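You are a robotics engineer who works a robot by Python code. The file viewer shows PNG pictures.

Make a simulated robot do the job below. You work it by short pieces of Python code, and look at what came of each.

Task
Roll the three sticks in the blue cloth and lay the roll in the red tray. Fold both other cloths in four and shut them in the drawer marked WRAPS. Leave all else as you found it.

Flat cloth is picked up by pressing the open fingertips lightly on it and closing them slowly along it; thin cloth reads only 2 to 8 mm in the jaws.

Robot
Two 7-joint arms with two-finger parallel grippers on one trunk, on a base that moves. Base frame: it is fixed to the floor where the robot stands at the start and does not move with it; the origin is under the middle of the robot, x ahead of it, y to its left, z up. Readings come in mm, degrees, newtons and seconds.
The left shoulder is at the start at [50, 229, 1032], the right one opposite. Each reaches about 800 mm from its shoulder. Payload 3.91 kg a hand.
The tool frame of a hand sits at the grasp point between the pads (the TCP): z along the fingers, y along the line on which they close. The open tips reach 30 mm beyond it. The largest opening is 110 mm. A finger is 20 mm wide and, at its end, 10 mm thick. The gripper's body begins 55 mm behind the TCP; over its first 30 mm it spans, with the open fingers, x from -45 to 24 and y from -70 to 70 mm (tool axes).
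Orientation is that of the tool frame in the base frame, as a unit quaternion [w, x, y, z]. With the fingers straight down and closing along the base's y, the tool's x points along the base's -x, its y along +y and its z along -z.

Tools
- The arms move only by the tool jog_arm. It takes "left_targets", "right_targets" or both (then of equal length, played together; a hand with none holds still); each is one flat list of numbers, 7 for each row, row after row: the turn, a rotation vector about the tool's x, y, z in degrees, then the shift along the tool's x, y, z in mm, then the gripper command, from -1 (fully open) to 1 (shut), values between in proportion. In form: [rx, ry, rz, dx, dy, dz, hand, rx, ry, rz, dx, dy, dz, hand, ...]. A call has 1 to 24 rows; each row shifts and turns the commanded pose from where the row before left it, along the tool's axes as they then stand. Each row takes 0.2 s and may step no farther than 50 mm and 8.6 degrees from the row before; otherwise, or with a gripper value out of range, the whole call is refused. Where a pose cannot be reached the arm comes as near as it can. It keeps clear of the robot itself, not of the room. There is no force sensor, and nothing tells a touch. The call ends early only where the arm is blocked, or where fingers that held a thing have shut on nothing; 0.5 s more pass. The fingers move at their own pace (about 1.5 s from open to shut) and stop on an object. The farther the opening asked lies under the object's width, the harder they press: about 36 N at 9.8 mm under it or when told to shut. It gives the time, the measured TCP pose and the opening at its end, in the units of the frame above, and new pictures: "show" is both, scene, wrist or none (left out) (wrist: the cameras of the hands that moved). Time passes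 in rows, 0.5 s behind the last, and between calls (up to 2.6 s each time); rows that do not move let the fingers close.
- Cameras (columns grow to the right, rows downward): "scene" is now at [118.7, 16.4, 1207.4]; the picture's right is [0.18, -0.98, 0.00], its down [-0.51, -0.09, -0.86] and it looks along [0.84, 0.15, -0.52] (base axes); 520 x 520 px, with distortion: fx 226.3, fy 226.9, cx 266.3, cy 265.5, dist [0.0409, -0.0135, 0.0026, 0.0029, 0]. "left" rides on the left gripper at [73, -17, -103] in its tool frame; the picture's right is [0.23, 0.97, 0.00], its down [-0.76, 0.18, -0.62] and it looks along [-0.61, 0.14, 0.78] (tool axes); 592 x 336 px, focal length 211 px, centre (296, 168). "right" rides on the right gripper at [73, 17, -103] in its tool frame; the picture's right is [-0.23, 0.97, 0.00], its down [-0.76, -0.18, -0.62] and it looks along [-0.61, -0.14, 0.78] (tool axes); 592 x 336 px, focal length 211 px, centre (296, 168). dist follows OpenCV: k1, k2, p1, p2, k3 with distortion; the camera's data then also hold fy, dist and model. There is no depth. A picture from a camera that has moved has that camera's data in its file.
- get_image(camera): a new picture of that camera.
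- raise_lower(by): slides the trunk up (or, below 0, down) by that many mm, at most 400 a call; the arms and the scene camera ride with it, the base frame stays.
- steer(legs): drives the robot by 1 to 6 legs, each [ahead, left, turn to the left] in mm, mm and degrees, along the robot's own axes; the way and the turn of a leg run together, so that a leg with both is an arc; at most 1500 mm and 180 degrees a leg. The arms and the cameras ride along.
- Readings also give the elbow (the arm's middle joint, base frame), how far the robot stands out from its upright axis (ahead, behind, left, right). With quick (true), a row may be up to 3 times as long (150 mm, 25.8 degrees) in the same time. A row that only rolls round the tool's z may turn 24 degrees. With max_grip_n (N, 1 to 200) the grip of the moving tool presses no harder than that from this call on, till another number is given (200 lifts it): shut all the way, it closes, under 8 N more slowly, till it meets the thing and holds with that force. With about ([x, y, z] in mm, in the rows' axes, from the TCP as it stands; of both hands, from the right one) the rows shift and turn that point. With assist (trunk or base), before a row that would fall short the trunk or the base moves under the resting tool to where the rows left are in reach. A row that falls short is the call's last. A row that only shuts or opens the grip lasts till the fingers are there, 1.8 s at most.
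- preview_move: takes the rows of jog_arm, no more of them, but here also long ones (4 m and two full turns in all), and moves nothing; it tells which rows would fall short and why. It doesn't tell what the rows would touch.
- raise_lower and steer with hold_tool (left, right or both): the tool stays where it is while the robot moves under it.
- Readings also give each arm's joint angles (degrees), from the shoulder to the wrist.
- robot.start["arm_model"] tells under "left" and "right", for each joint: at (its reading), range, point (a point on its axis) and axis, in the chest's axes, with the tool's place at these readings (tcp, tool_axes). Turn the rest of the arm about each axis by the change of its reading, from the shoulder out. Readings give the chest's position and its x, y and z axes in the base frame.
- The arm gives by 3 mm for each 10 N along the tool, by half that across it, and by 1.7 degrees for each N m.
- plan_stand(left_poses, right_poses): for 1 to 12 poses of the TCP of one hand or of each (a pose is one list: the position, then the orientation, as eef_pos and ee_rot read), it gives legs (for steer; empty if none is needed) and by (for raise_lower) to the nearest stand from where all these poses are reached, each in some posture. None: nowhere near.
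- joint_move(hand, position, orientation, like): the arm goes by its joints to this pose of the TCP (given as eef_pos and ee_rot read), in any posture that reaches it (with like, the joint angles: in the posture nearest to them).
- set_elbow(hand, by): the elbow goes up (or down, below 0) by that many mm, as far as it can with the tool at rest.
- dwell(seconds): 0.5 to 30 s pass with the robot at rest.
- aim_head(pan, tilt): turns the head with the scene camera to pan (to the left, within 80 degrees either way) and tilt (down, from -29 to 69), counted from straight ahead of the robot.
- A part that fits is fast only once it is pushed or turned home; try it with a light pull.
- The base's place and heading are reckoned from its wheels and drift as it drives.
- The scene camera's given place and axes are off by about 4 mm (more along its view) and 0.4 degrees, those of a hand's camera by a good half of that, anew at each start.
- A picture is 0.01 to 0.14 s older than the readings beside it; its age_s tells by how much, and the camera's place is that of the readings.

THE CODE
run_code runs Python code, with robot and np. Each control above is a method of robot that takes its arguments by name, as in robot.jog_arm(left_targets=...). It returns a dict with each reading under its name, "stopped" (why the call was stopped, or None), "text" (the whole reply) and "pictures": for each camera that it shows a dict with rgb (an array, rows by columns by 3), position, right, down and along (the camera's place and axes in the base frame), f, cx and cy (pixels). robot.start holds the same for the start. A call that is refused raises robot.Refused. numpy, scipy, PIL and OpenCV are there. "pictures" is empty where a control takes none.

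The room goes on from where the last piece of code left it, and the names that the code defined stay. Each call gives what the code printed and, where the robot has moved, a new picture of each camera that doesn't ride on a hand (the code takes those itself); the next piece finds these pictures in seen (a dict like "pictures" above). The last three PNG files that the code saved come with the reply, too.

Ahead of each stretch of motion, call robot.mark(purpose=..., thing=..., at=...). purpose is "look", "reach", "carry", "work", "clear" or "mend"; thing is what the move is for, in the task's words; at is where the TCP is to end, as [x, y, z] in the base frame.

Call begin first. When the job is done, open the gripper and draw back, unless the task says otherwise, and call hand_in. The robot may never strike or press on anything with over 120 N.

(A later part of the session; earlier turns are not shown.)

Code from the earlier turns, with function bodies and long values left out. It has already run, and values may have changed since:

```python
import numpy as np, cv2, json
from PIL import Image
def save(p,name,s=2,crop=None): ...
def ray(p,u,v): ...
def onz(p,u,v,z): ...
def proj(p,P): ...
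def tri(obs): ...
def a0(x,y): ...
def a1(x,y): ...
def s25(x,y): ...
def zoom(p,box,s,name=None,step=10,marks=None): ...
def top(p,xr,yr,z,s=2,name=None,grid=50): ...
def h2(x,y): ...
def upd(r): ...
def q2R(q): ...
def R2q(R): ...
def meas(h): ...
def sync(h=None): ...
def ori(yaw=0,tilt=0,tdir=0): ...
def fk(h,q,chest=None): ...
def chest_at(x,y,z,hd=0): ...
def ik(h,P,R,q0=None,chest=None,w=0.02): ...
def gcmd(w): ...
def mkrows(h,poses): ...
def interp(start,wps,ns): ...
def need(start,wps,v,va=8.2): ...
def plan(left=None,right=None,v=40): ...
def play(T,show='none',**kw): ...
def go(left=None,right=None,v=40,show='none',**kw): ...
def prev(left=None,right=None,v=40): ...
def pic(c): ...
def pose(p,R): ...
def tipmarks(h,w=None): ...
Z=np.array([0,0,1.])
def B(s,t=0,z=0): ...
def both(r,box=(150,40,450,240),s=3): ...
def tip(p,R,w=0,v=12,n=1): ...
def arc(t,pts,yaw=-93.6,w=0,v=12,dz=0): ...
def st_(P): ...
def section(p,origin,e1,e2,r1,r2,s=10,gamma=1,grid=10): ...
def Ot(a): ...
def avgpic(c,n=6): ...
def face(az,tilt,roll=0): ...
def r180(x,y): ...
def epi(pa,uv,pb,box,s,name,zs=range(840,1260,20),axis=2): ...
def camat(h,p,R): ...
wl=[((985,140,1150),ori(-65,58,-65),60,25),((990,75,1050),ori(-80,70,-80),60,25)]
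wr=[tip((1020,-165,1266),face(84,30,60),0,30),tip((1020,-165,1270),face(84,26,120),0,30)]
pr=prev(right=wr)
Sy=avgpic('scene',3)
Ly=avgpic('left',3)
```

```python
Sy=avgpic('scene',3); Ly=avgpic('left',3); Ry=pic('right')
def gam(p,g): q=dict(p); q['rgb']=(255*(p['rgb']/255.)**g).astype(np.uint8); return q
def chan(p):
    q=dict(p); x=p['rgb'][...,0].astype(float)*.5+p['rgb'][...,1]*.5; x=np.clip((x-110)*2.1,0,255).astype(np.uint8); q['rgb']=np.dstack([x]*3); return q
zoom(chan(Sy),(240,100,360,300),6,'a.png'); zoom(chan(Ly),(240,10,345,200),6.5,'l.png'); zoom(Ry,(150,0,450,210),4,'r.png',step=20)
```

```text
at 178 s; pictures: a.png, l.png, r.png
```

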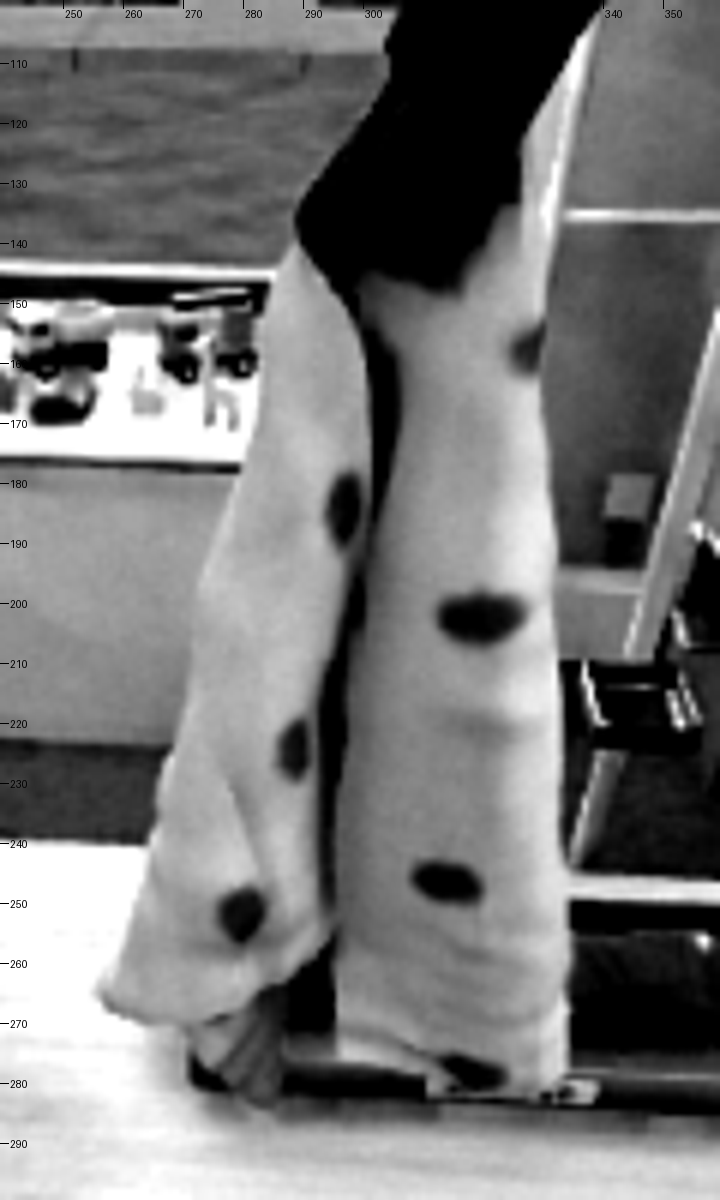

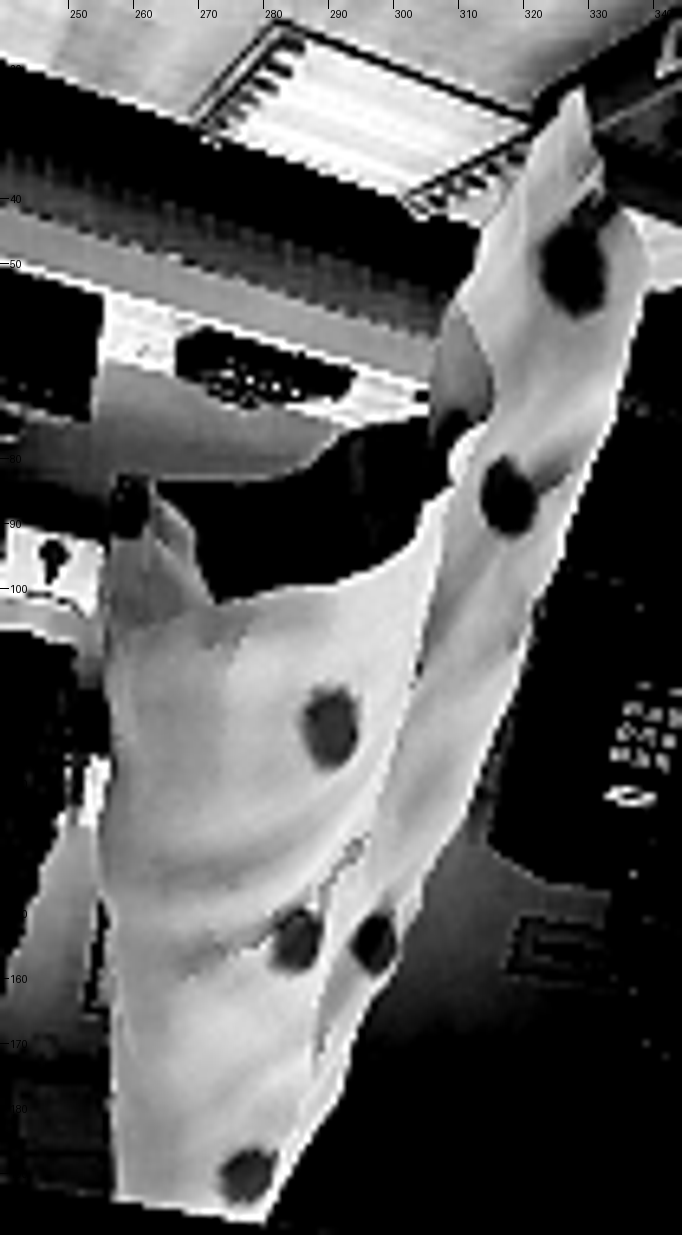

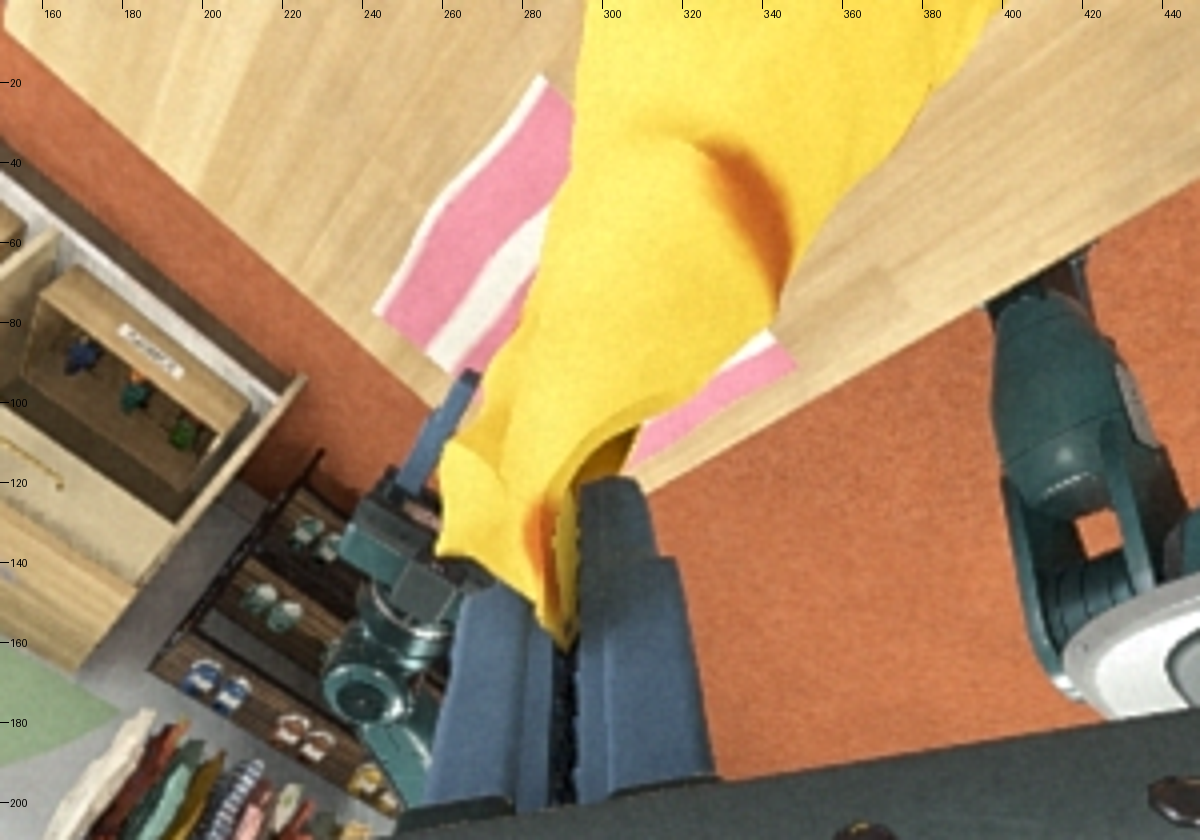

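```python
for n,a,b in [('D',(294.5,255.5),(257,106)),('foldtip',(255.5,265),(315,74)),('dot1',(279.5,251.8),(290,121.5)),('dot2',(288.3,224),(285,154)),('dot3',(296.7,184),(277,190)),('Bdot',(318.5,278),(259,87)),('A',(283,284),(328,23.5)),('Bflute',(296,276),(266,86)),('Bflute2',(296,276),(272,101))]:
    print(n,tri([(Sy,*a),(Ly,*b)]))
epi(Sy,[(294.5,255.5),(296,276),(333,280),(283,263)],Ly,(230,40,345,160),9,'l.png',zs=range(950,1100,10),axis=0)
```

```text
D (array([ 994.1, -175.6, 1053.4]), [array([0.7, 8.4]), array([5.5, 9. ])])
foldtip (array([1046.7,  -91.1,  986.5]), [array([0.3, 3.2]), array([2.9, 5.4])])
dot1 (array([1034.4, -144.5, 1051.1]), [array([-0.1, -0.5]), array([-0.4, -0.6])])
dot2 (array([1043.4, -160.1, 1112.2]), [array([0.3, 0.8]), array([0.4, 0.9])])
dot3 (array([1046.1, -170.2, 1190.2]), [array([0.9, 2. ]), array([0.6, 1.8])])
Bdot (array([ 989. , -227.4, 1013.4]), [array([0.1, 2.1]), array([1.5, 2.1])])
A (array([1068.4, -160.3,  902.8]), [array([0. , 1.3]), array([1.2, 2.3])])
Bflute (array([ 996. , -181.4, 1010.1]), [array([0.1, 2.1]), array([1.6, 2.4])])
Bflute2 (array([1000.6, -179.4, 1022.8]), [array([-0.4, -3.6]), array([-2.8, -4. ])])
at 178 s; pictures: l.png
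```

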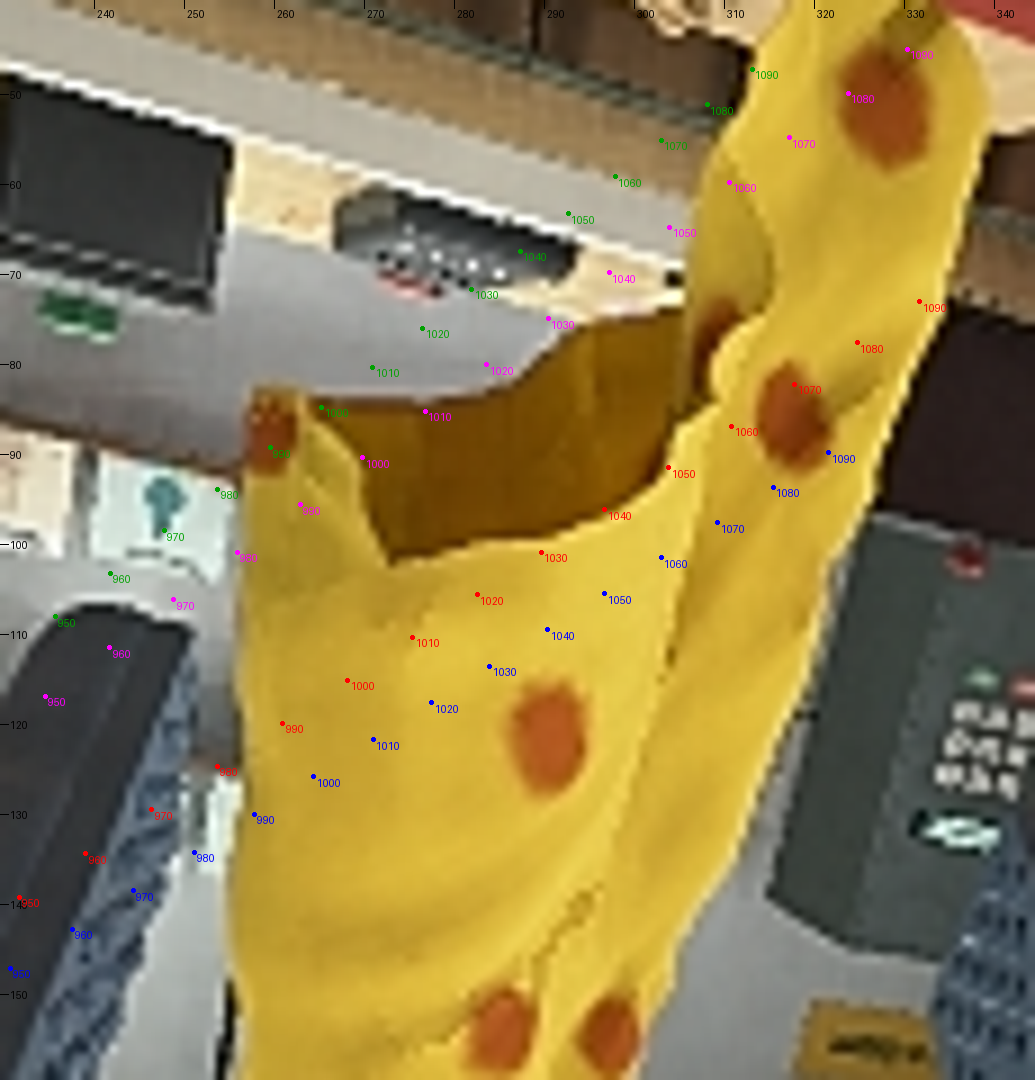

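```python
wl=[((950,0,1020),ori(-55,78,-55),60,25),((935,-85,1000),ori(-32,84,-32),60,25)]
wr=[tip((1040,-165,1270),face(84,26,120),0,30),tip((1060,-165,1270),face(84,26,120),0,30)]
print(ik('left',np.array([935,-85,1000.]),ori(-32,84,-32)))
pr=prev(left=wl,right=wr)
```

```text
(array([ 32.9,  47.6, -80.1, 135.4, 139.5,  51.8, -97.7]), np.float64(0.0236235573334443), array([ 726.8,  311.9, 1023.2]))
8 rows; every row is in reach
at 178 s; pictures: scene
```

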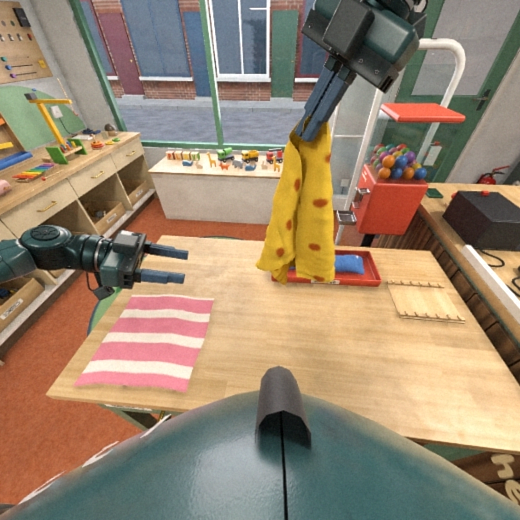

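```python
robot.mark(purpose="reach",thing="neighbouring corner of the yellow cloth",at=[925,-85,1000])
wl=[((945,0,1020),ori(-58,76,-58),60,25),((925,-80,995),ori(-40,80,-40),60,25)]
pr=prev(left=wl)
if 'every row' in pr['text']:
    Ly0=Ly
    r=go(left=wl); Sy=avgpic('scene',2); Ly=avgpic('left',2)
    zoom(Ly,(160,0,440,200),5,'l.png',marks=[(1046.7,-91.1,986.5),(996,-181.4,1010.1),(1034.4,-144.5,1051.1)]); zoom(Sy,(240,100,360,300),5,'a.png')
```

```text
8 rows; every row is in reach
left at [923.  -80.9 993.9] err [-2.  -0.9 -1.1] rot err 0.1 w 60.5 q [46, 54, -92, 137, 143, 46, -92] elbow [745.0, 334.9, 1071.1]
at 180 s; pictures: scene, l.png, a.png
```

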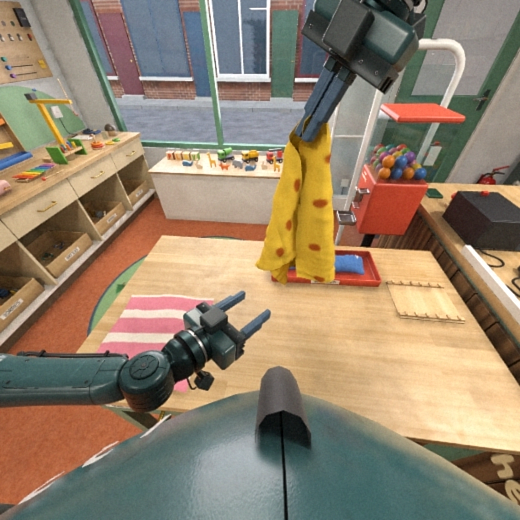

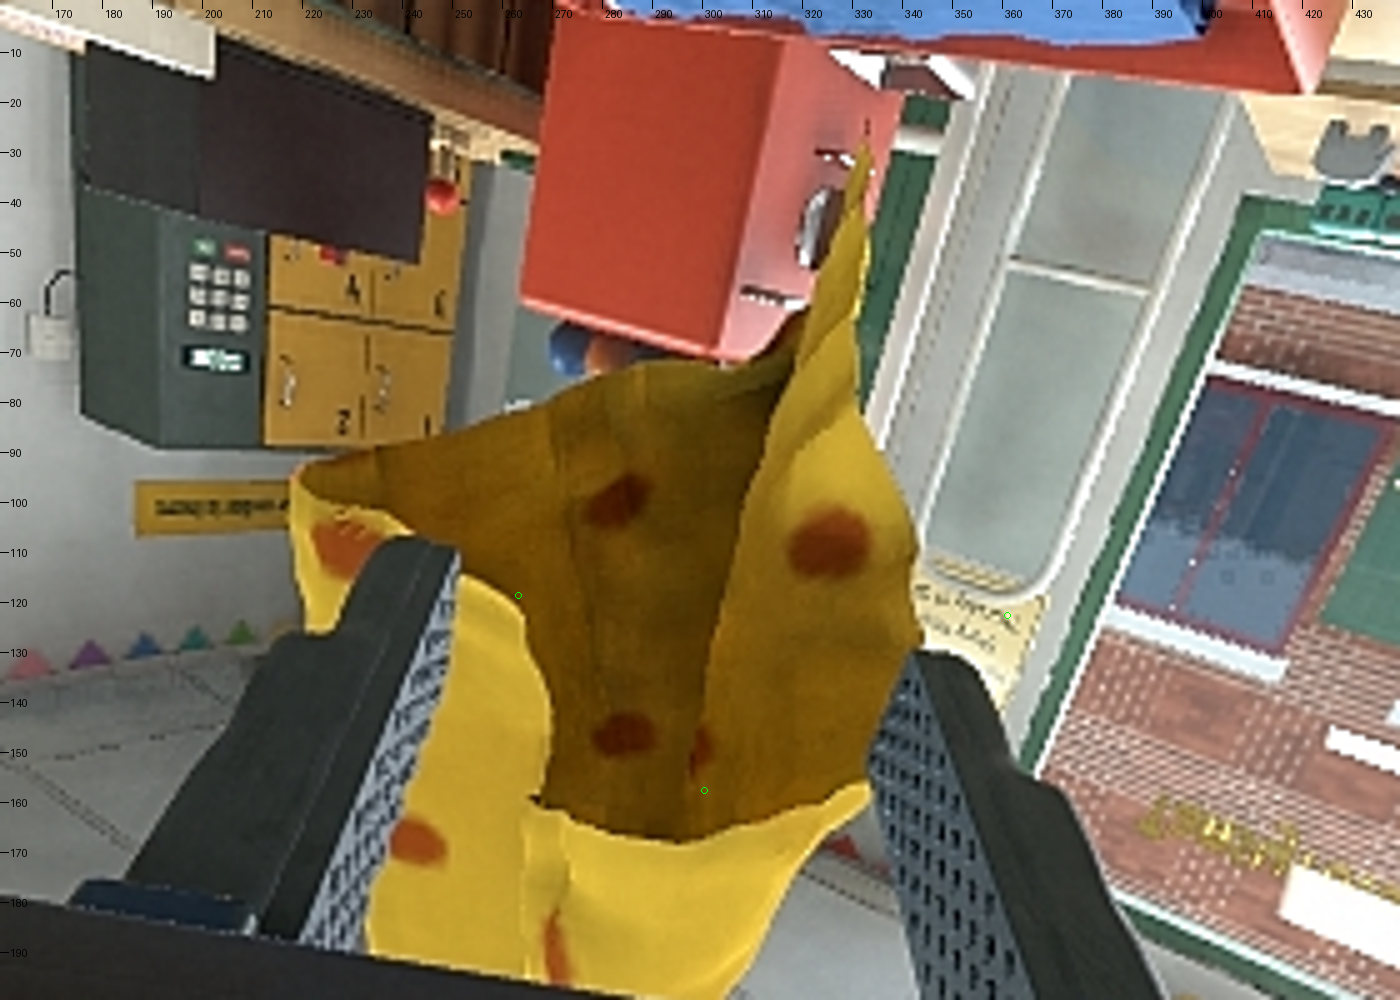

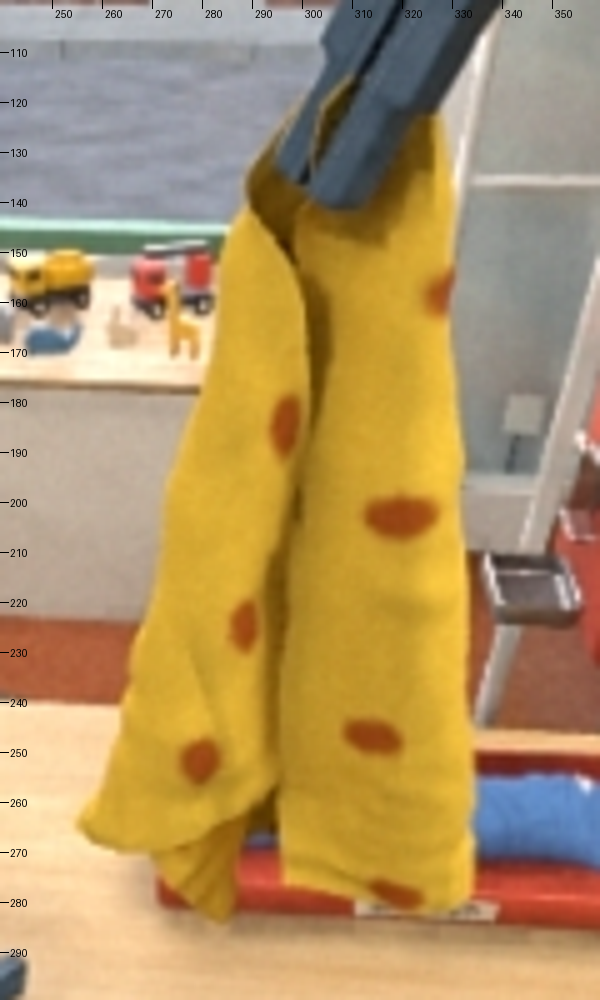

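```python
print('B',tri([(Sy,296,276),(Ly,263,120.5)]),tri([(Ly0,266,86),(Ly,263,120.5)]))
print('Bdot',tri([(Sy,318.5,278),(Ly,227,108)]),tri([(Ly0,259,87),(Ly,227,108)]))
print('D',tri([(Sy,294.5,255.5),(Ly,265,159)]),tri([(Ly0,257,106),(Ly,265,159)]))
print('dot',tri([(Sy,314,246.5),(Ly,243,168)]))
```

```text
B (array([ 998.4, -182. , 1013.5]), [array([0.5, 0.4]), array([0.9, 0.7])]) (array([ 991.4, -176.2, 1008.6]), [array([-0.6,  0.8]), array([ 0.7, -1.3])])
Bdot (array([ 988.7, -229.7, 1016. ]), [array([1.4, 1.6]), array([3.3, 2.2])]) (array([ 985.2, -230.4, 1011.9]), [array([-0.6,  0.7]), array([ 0.7, -1.3])])
D (array([1007.3, -175.8, 1063. ]), [array([0.9, 0.6]), array([1.4, 1. ])]) (array([ 979.5, -153.2, 1041.3]), [array([-1.1,  1.1]), array([ 1.2, -1.9])])
dot (array([1002.7, -209.2, 1091.6]), [array([0.5, 0.4]), array([0.7, 0.5])])
at 180 s; pictures: none, as the robot has not moved
```

```python
Og=ori(-65,96,-65); dg=Og.apply([0,0,1]); G=np.array([997,-201,1022.])
wl=[tip(G-dg*52,Og,38,15)]
pr=prev(left=wl+[tip(G,Og,36,10)])
if 'every row' in pr['text']:
    r=go(left=wl,show='both'); Ly=r['pictures']['left']; Sy=r['pictures']['scene']
    zoom(Ly,(160,0,440,200),5,'l.png',marks=[(995,-180,1011),(987,-230,1014)]); zoom(Sy,(200,180,360,340),6,'a.png')
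```

```text
11 rows; every row is in reach
left at [ 960.8 -127.5 1012.8] err [-1.7 -0.4 -0.6] rot err 0.3 w 38.1 q [46, 48, -83, 116, 68, 16, -15] elbow [764.0, 314.0, 1056.9]
at 182 s; pictures: scene, l.png, a.png
```

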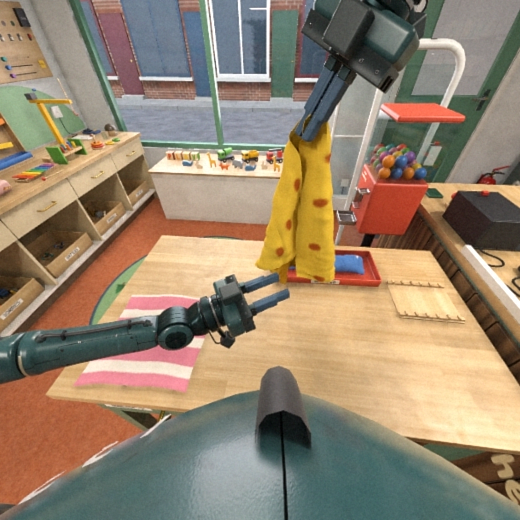

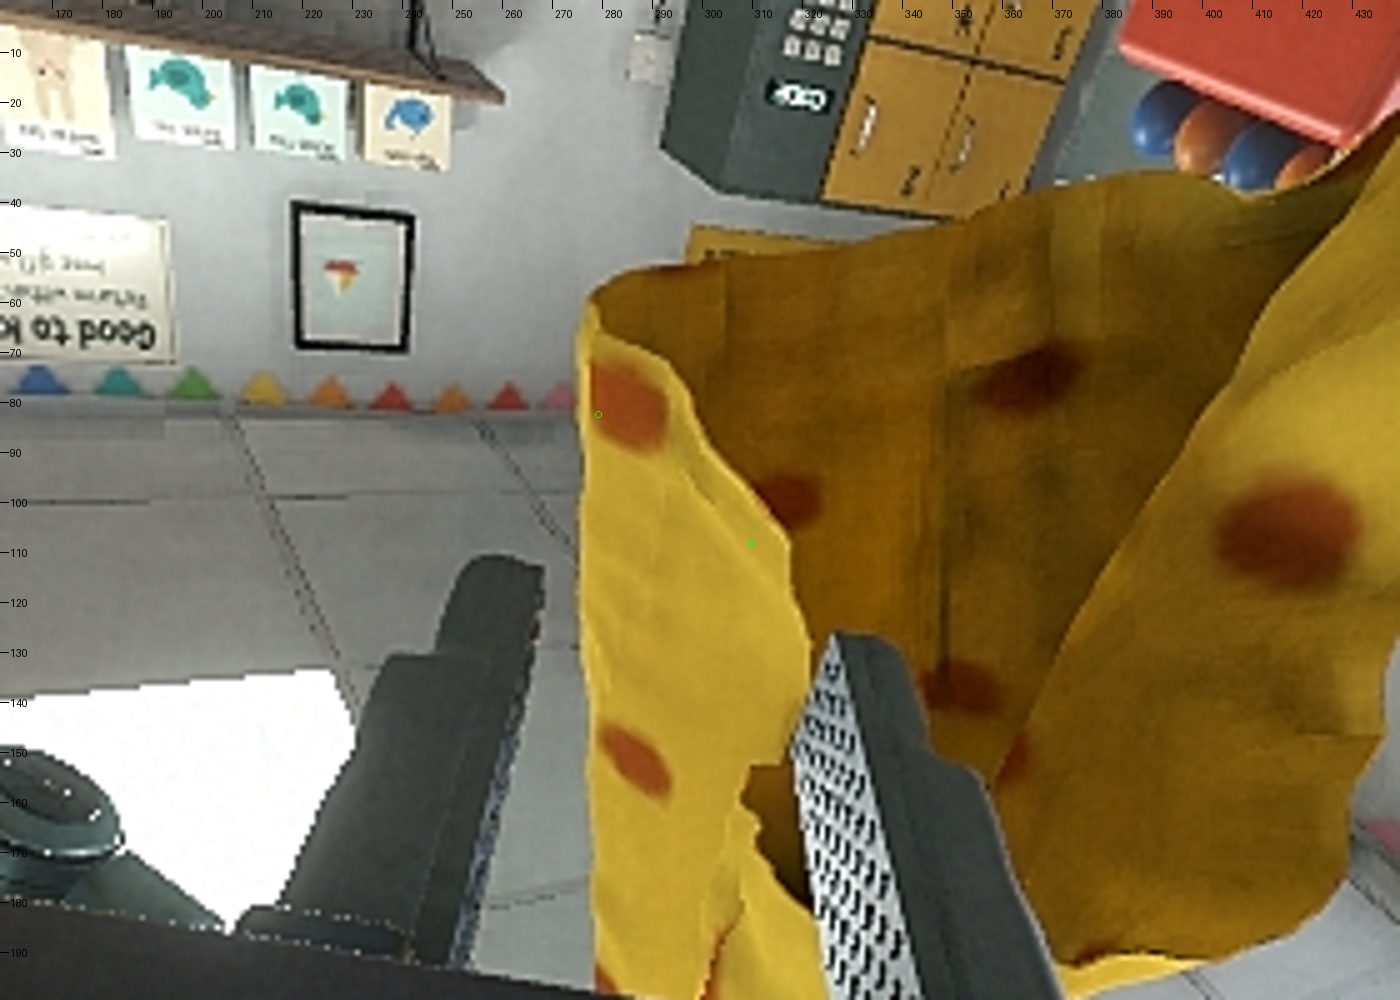

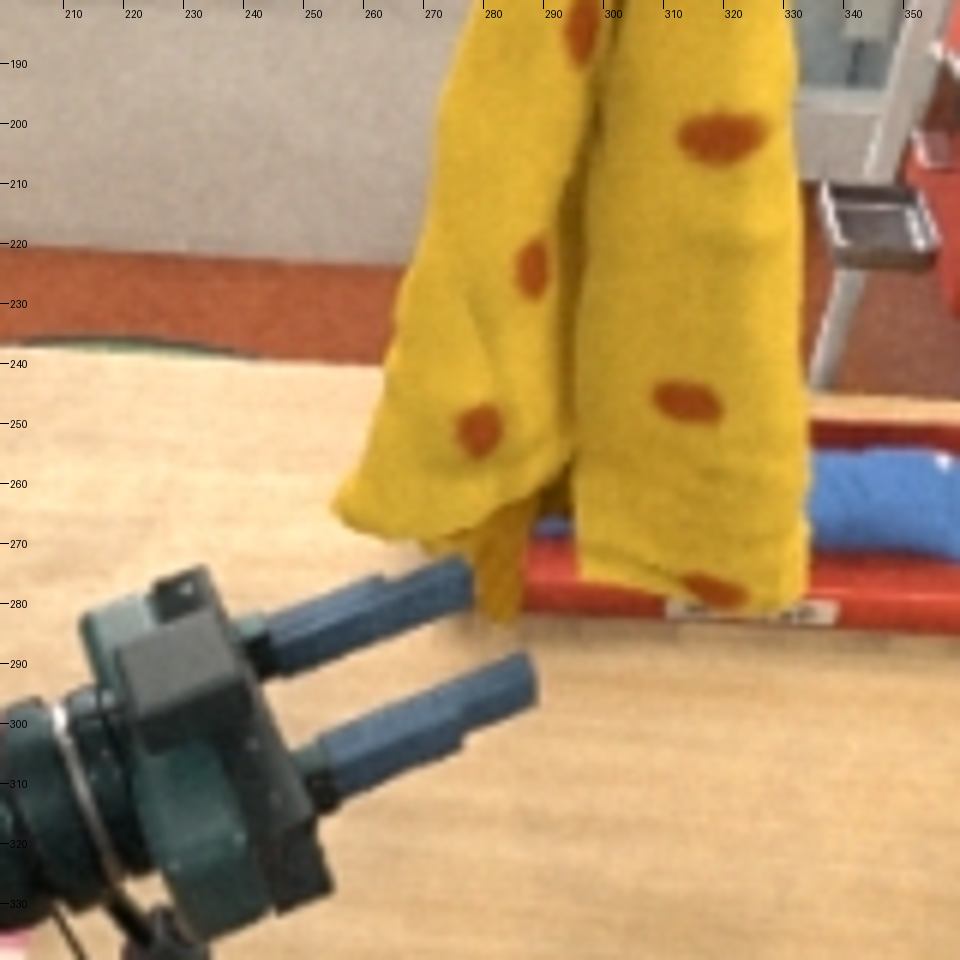

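```python
print(tri([(Sy,296,276),(Ly,317.5,108)]))
G=np.array([1004,-202,1023.])
r=go(left=[tip(G-dg*35,Og,38,10),tip(G,Og,38,10)],show='wrist'); zoom(r['pictures']['left'],(160,0,440,200),4,'l0.png',step=20)
r=go(left=[(None,None,0)],show='both'); zoom(r['pictures']['left'],(160,0,440,200),4,'l.png',step=20); zoom(r['pictures']['scene'],(200,180,360,340),6,'a.png')
```

```text
(array([1002.1, -181. , 1010.9]), [array([-0.2, -0.3]), array([-0.7, -0.7])])
left at [ 989.3 -176.2 1019.5] err [-2.1 -1.2 -0.4] rot err 0.3 w 38.1 q [44, 37, -76, 109, 73, 9, -21] elbow [785.9, 268.0, 1026.0]
left at [ 989.4 -176.2 1019.3] err [-2.  -1.2 -0.6] rot err 0.2 w 0.0 q [44, 37, -76, 109, 73, 9, -21] elbow [785.9, 268.0, 1026.0]
at 185 s; pictures: scene, l0.png, l.png, a.png
```

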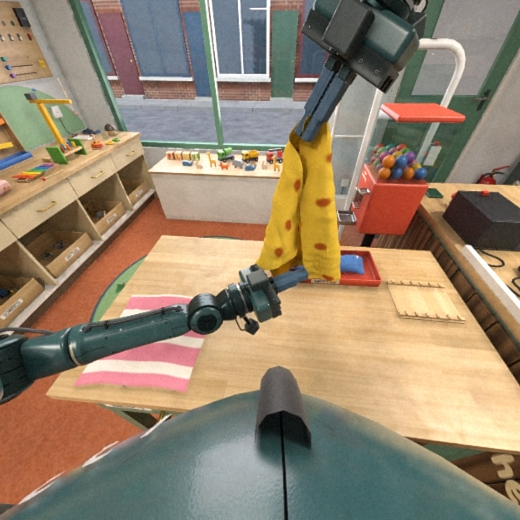

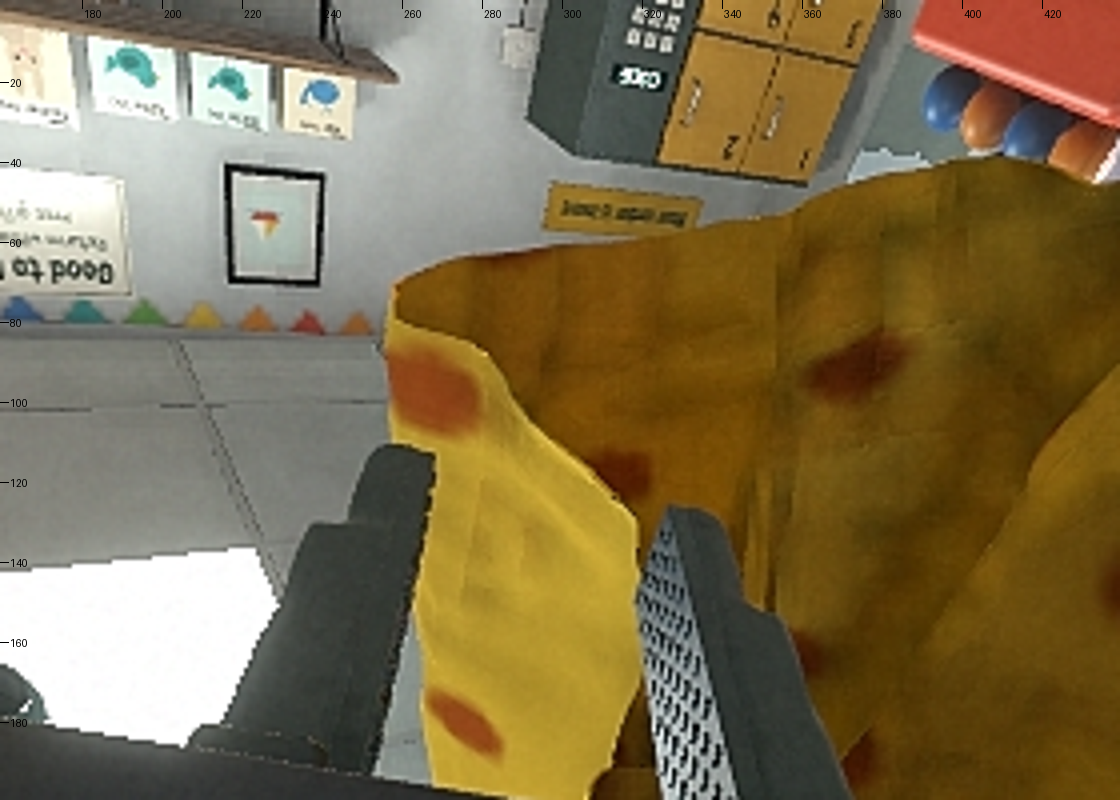

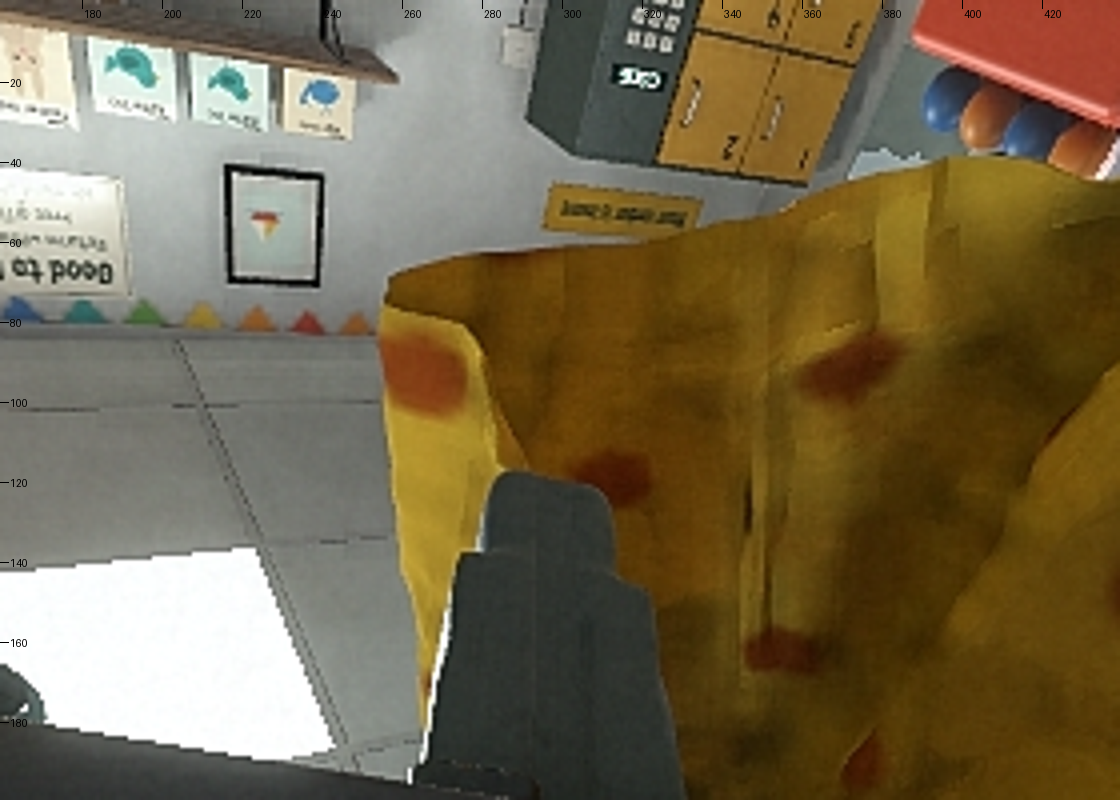

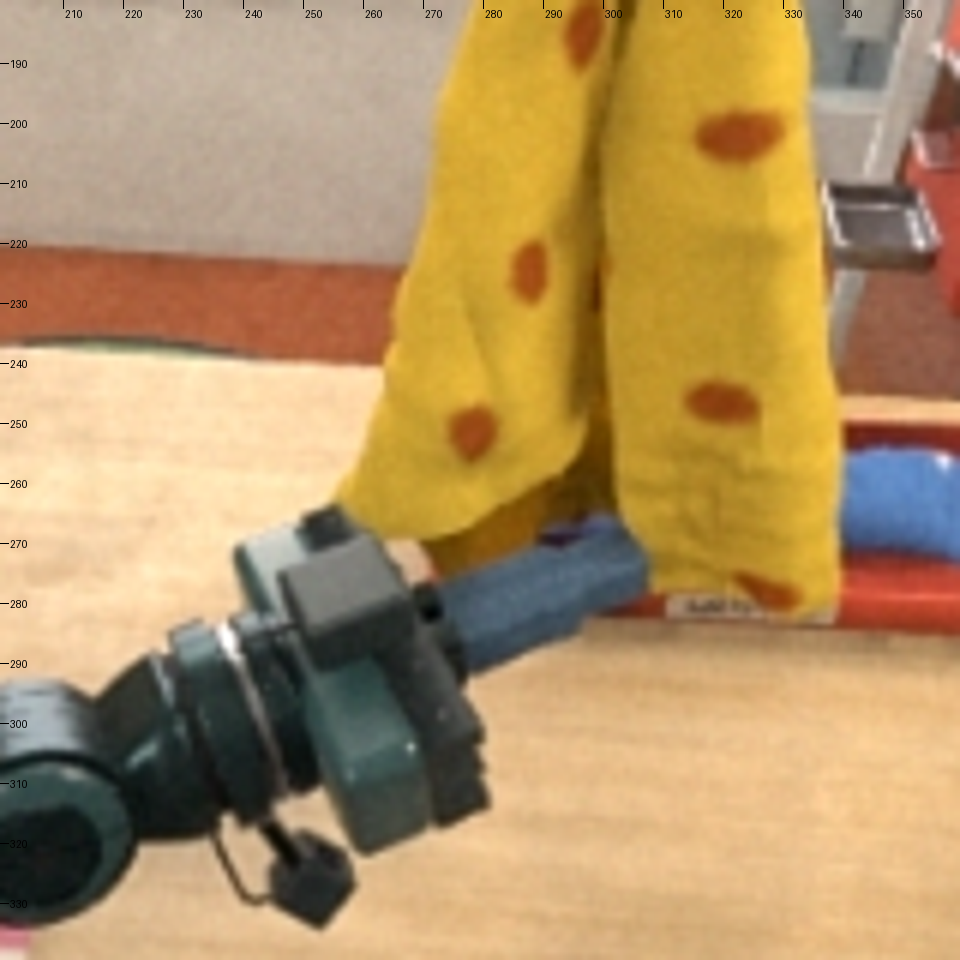

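```python
robot.mark(purpose="mend",thing="corner of the yellow cloth, taken again",at=[1000,-180,1020])
lat=np.array([0.906,0.423,0])
r=go(left=[tip(G-dg*32,Og,30,12),tip(G-dg*32+lat*10,Og,56,12,3)]); upd(robot.dwell(seconds=1))
Ly=pic('left'); Sy=pic('scene'); zoom(Ly,(160,0,440,200),5,'l.png',marks=[(1002,-181,1011)]); zoom(Sy,(200,180,360,340),6,'a.png')
```

```text
left at [ 984.9 -143.2 1016.1] err [-2.1 -1.3 -0.4] rot err 0.3 w 56.4 q [48, 44, -82, 112, 67, 15, -13] elbow [781.9, 297.1, 1053.2]
at 187 s; pictures: scene, l.png, a.png
```

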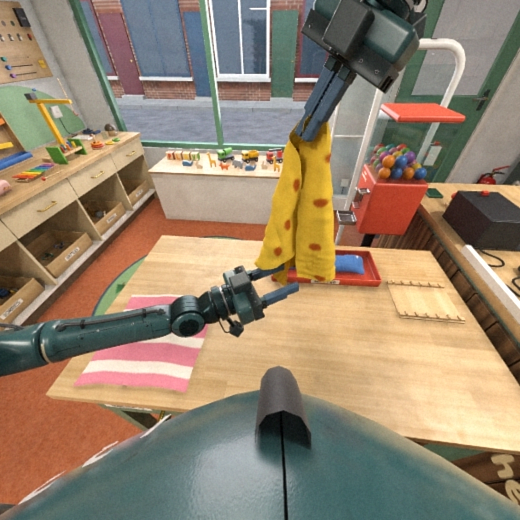

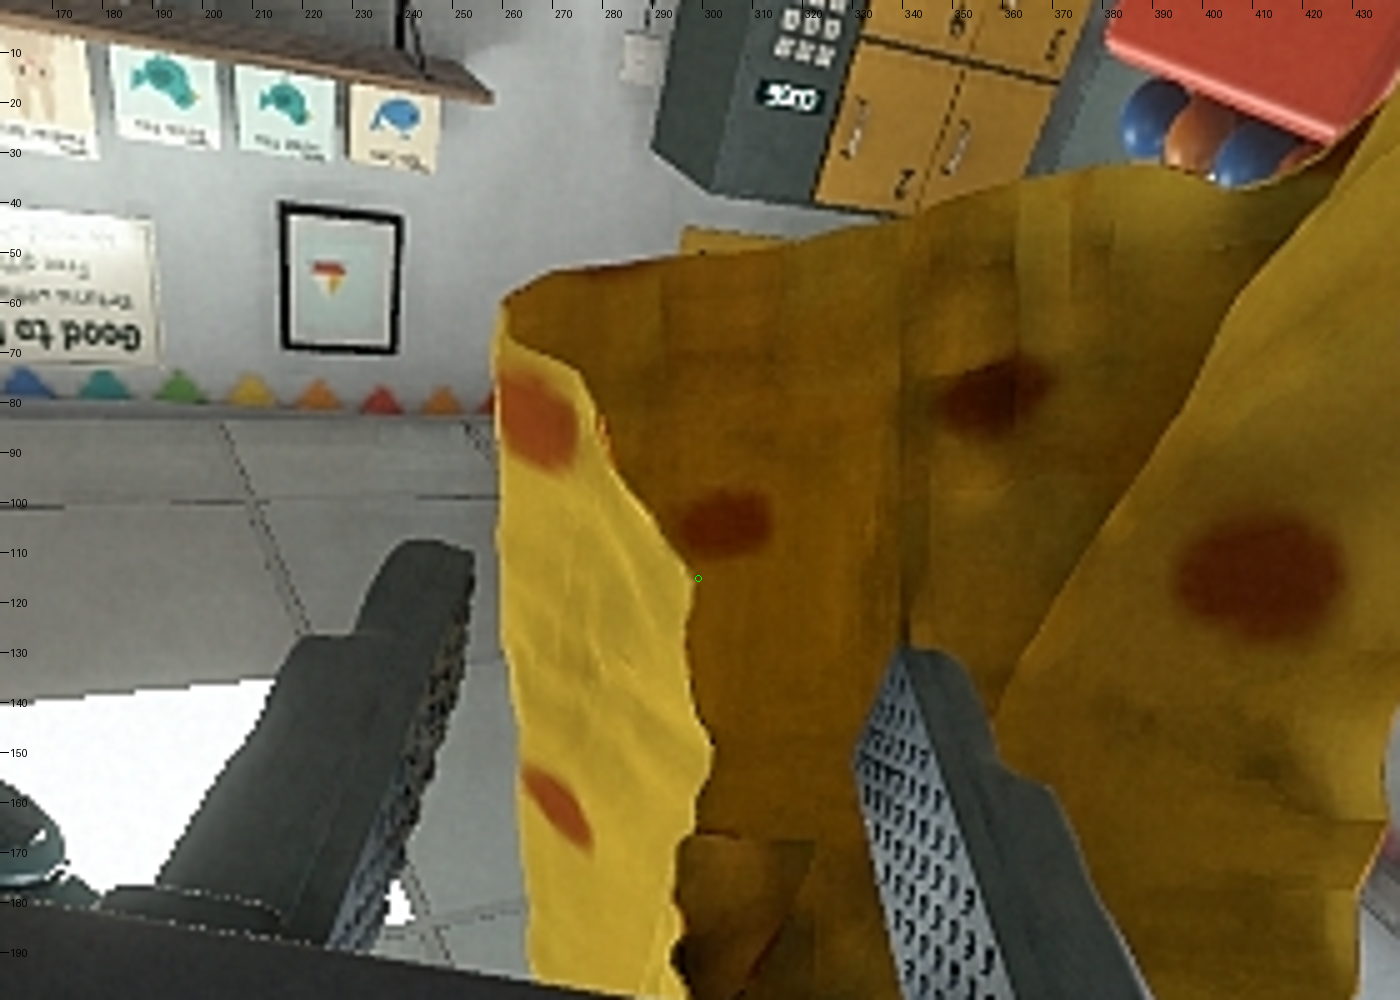

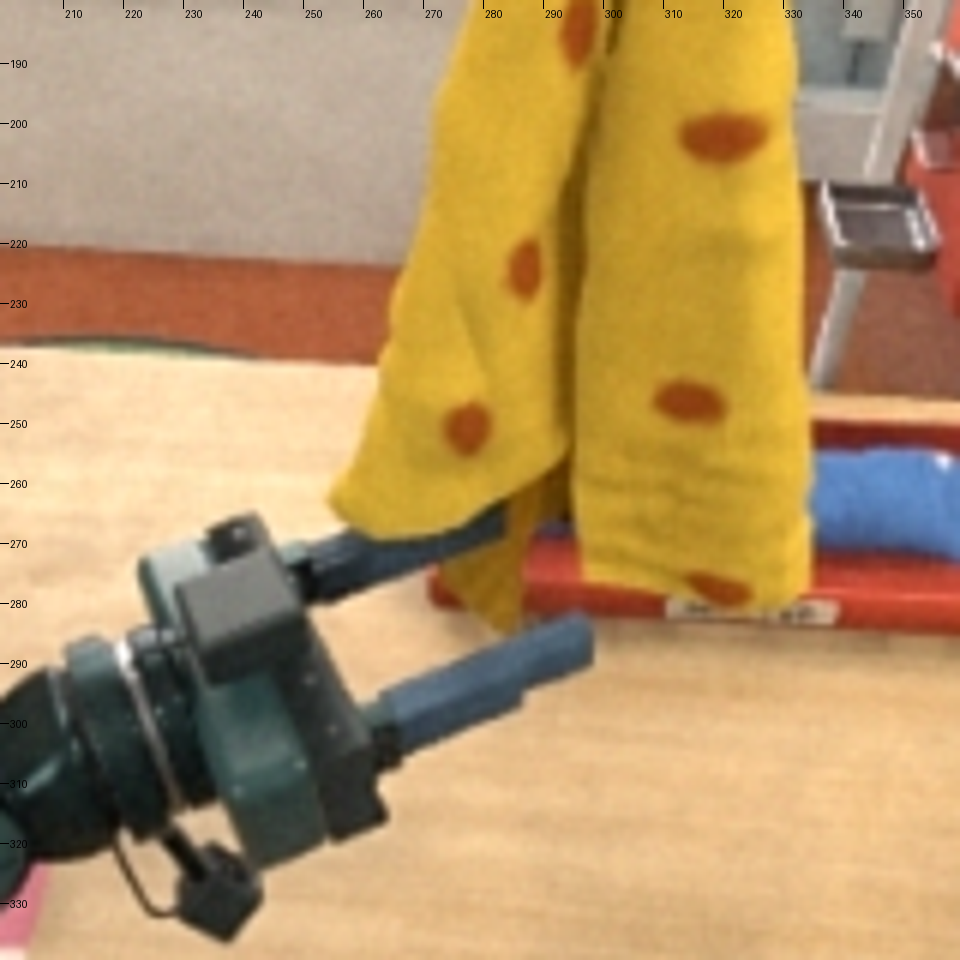

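```python
print(tri([(Sy,296.5,276.5),(Ly,298,114)]))
r=go(left=[tip(G+dg*4+lat*7-Z*2,Og,56,10)],show='both')
Ly1=r['pictures']['left']; zoom(Ly1,(160,0,440,200),5,'l.png',marks=[(1002,-181,1011)]); zoom(r['pictures']['scene'],(200,180,360,340),6,'a.png')
```

```text
(array([1001. , -182.2, 1010.3]), [array([-0.1, -0.2]), array([-0.4, -0.5])])
left at [ 997.2 -176.2 1017.8] err [-2.2 -0.6 -0.5] rot err 0.3 w 56.4 q [47, 37, -79, 108, 72, 11, -19] elbow [794.9, 267.1, 1034.9]
at 189 s; pictures: scene, l.png, a.png
```

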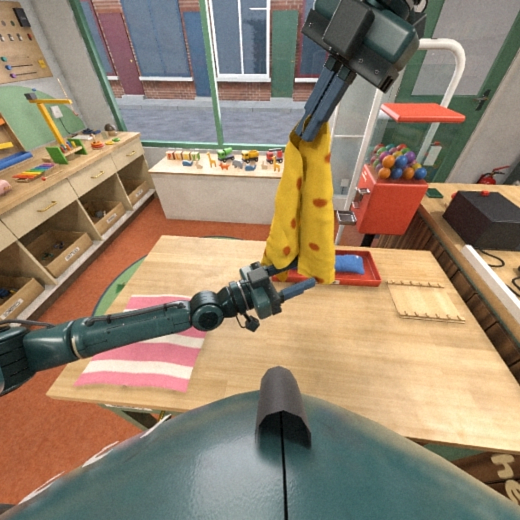

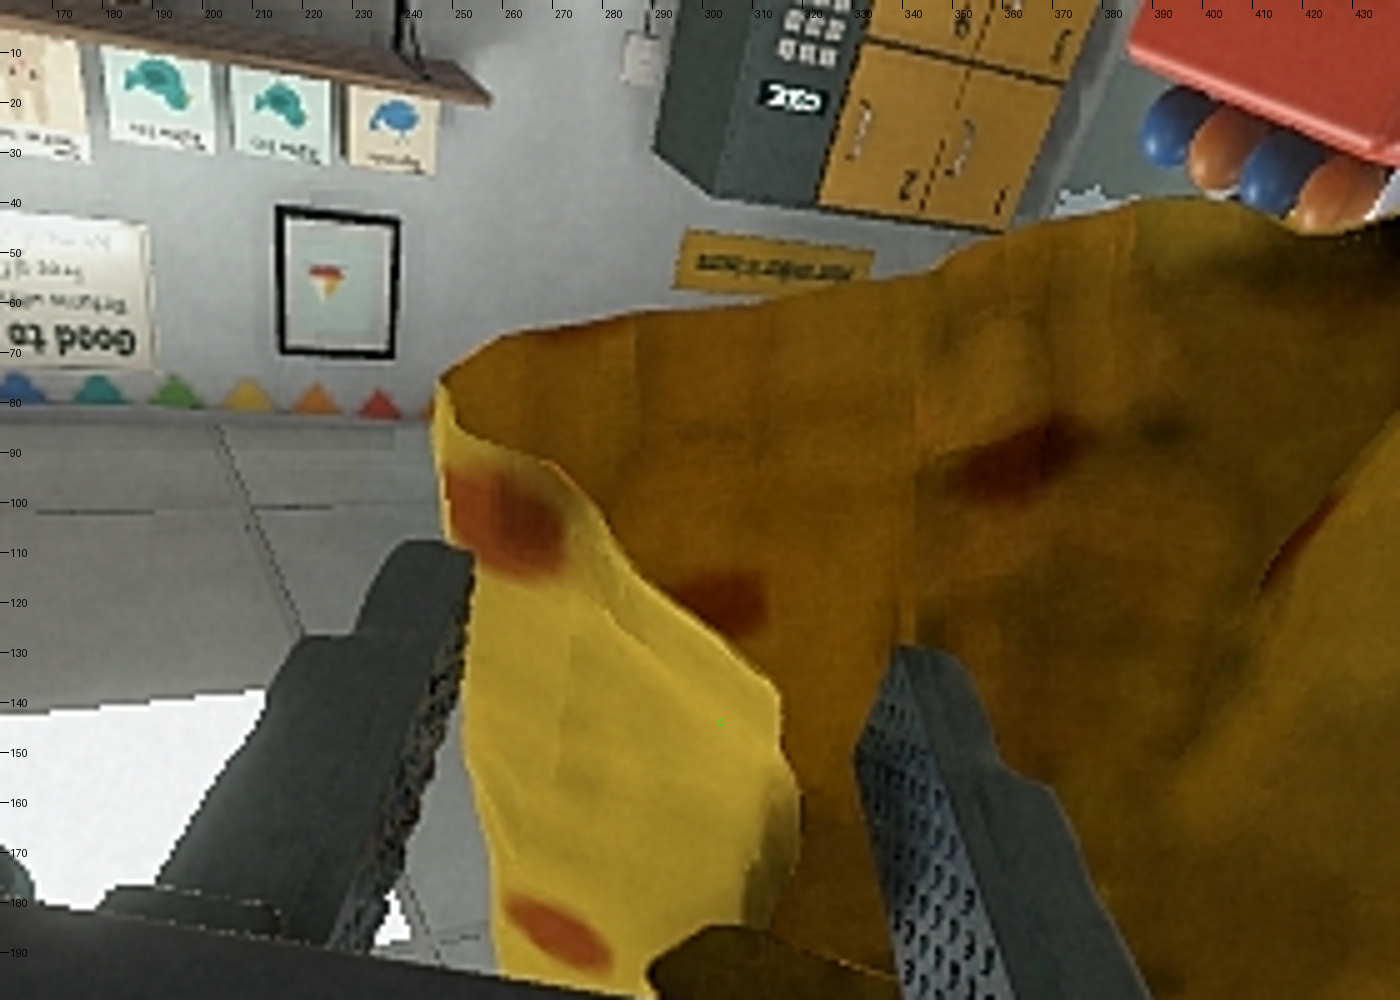

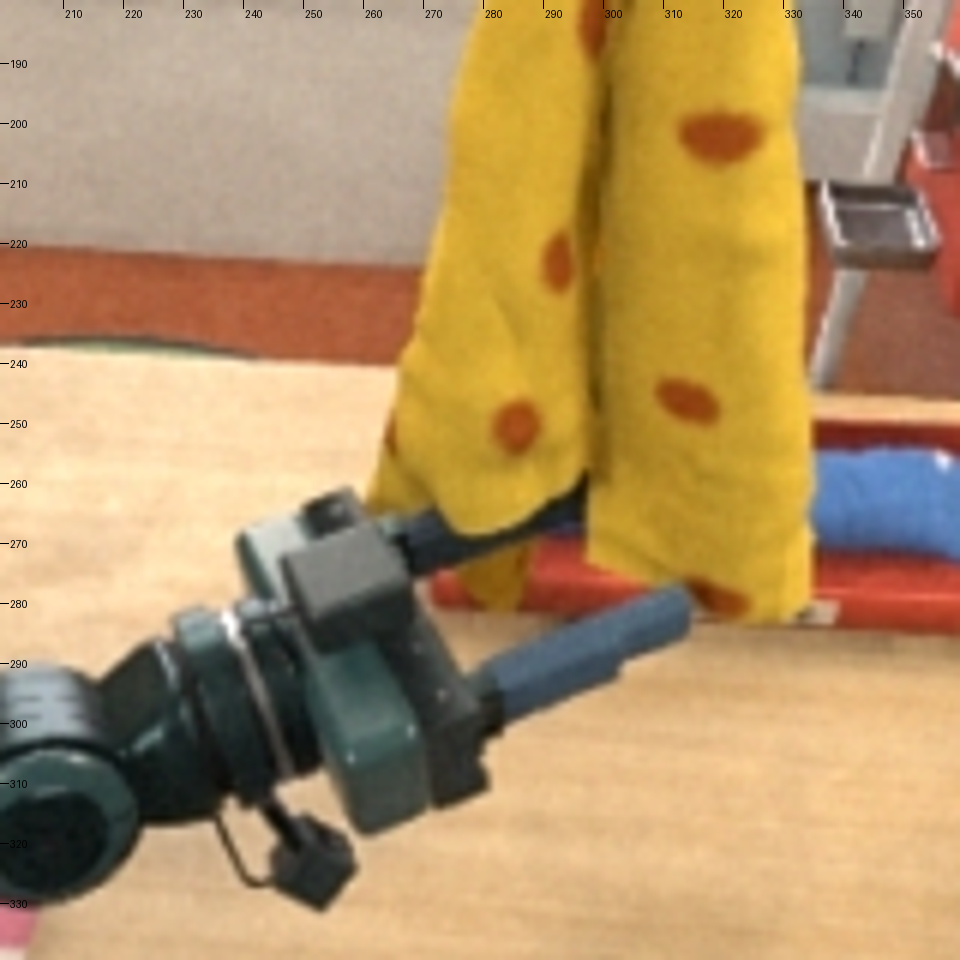

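```python
r=go(left=[tip(G+dg*10+lat*5-Z*2,Og,50,10),(None,None,0,10,6),(None,None,0,10,2)],show='both')
zoom(r['pictures']['left'],(160,0,440,200),4,'l.png',step=20); zoom(r['pictures']['scene'],(200,180,360,340),6,'a.png')
```

```text
left at [ 997.9 -182.4 1018.4] err [-2.2 -0.5 -0.5] rot err 0.3 w 1.9 q [46, 36, -77, 107, 73, 10, -21] elbow [794.0, 261.1, 1029.1]
at 198 s; pictures: scene, l.png, a.png
```

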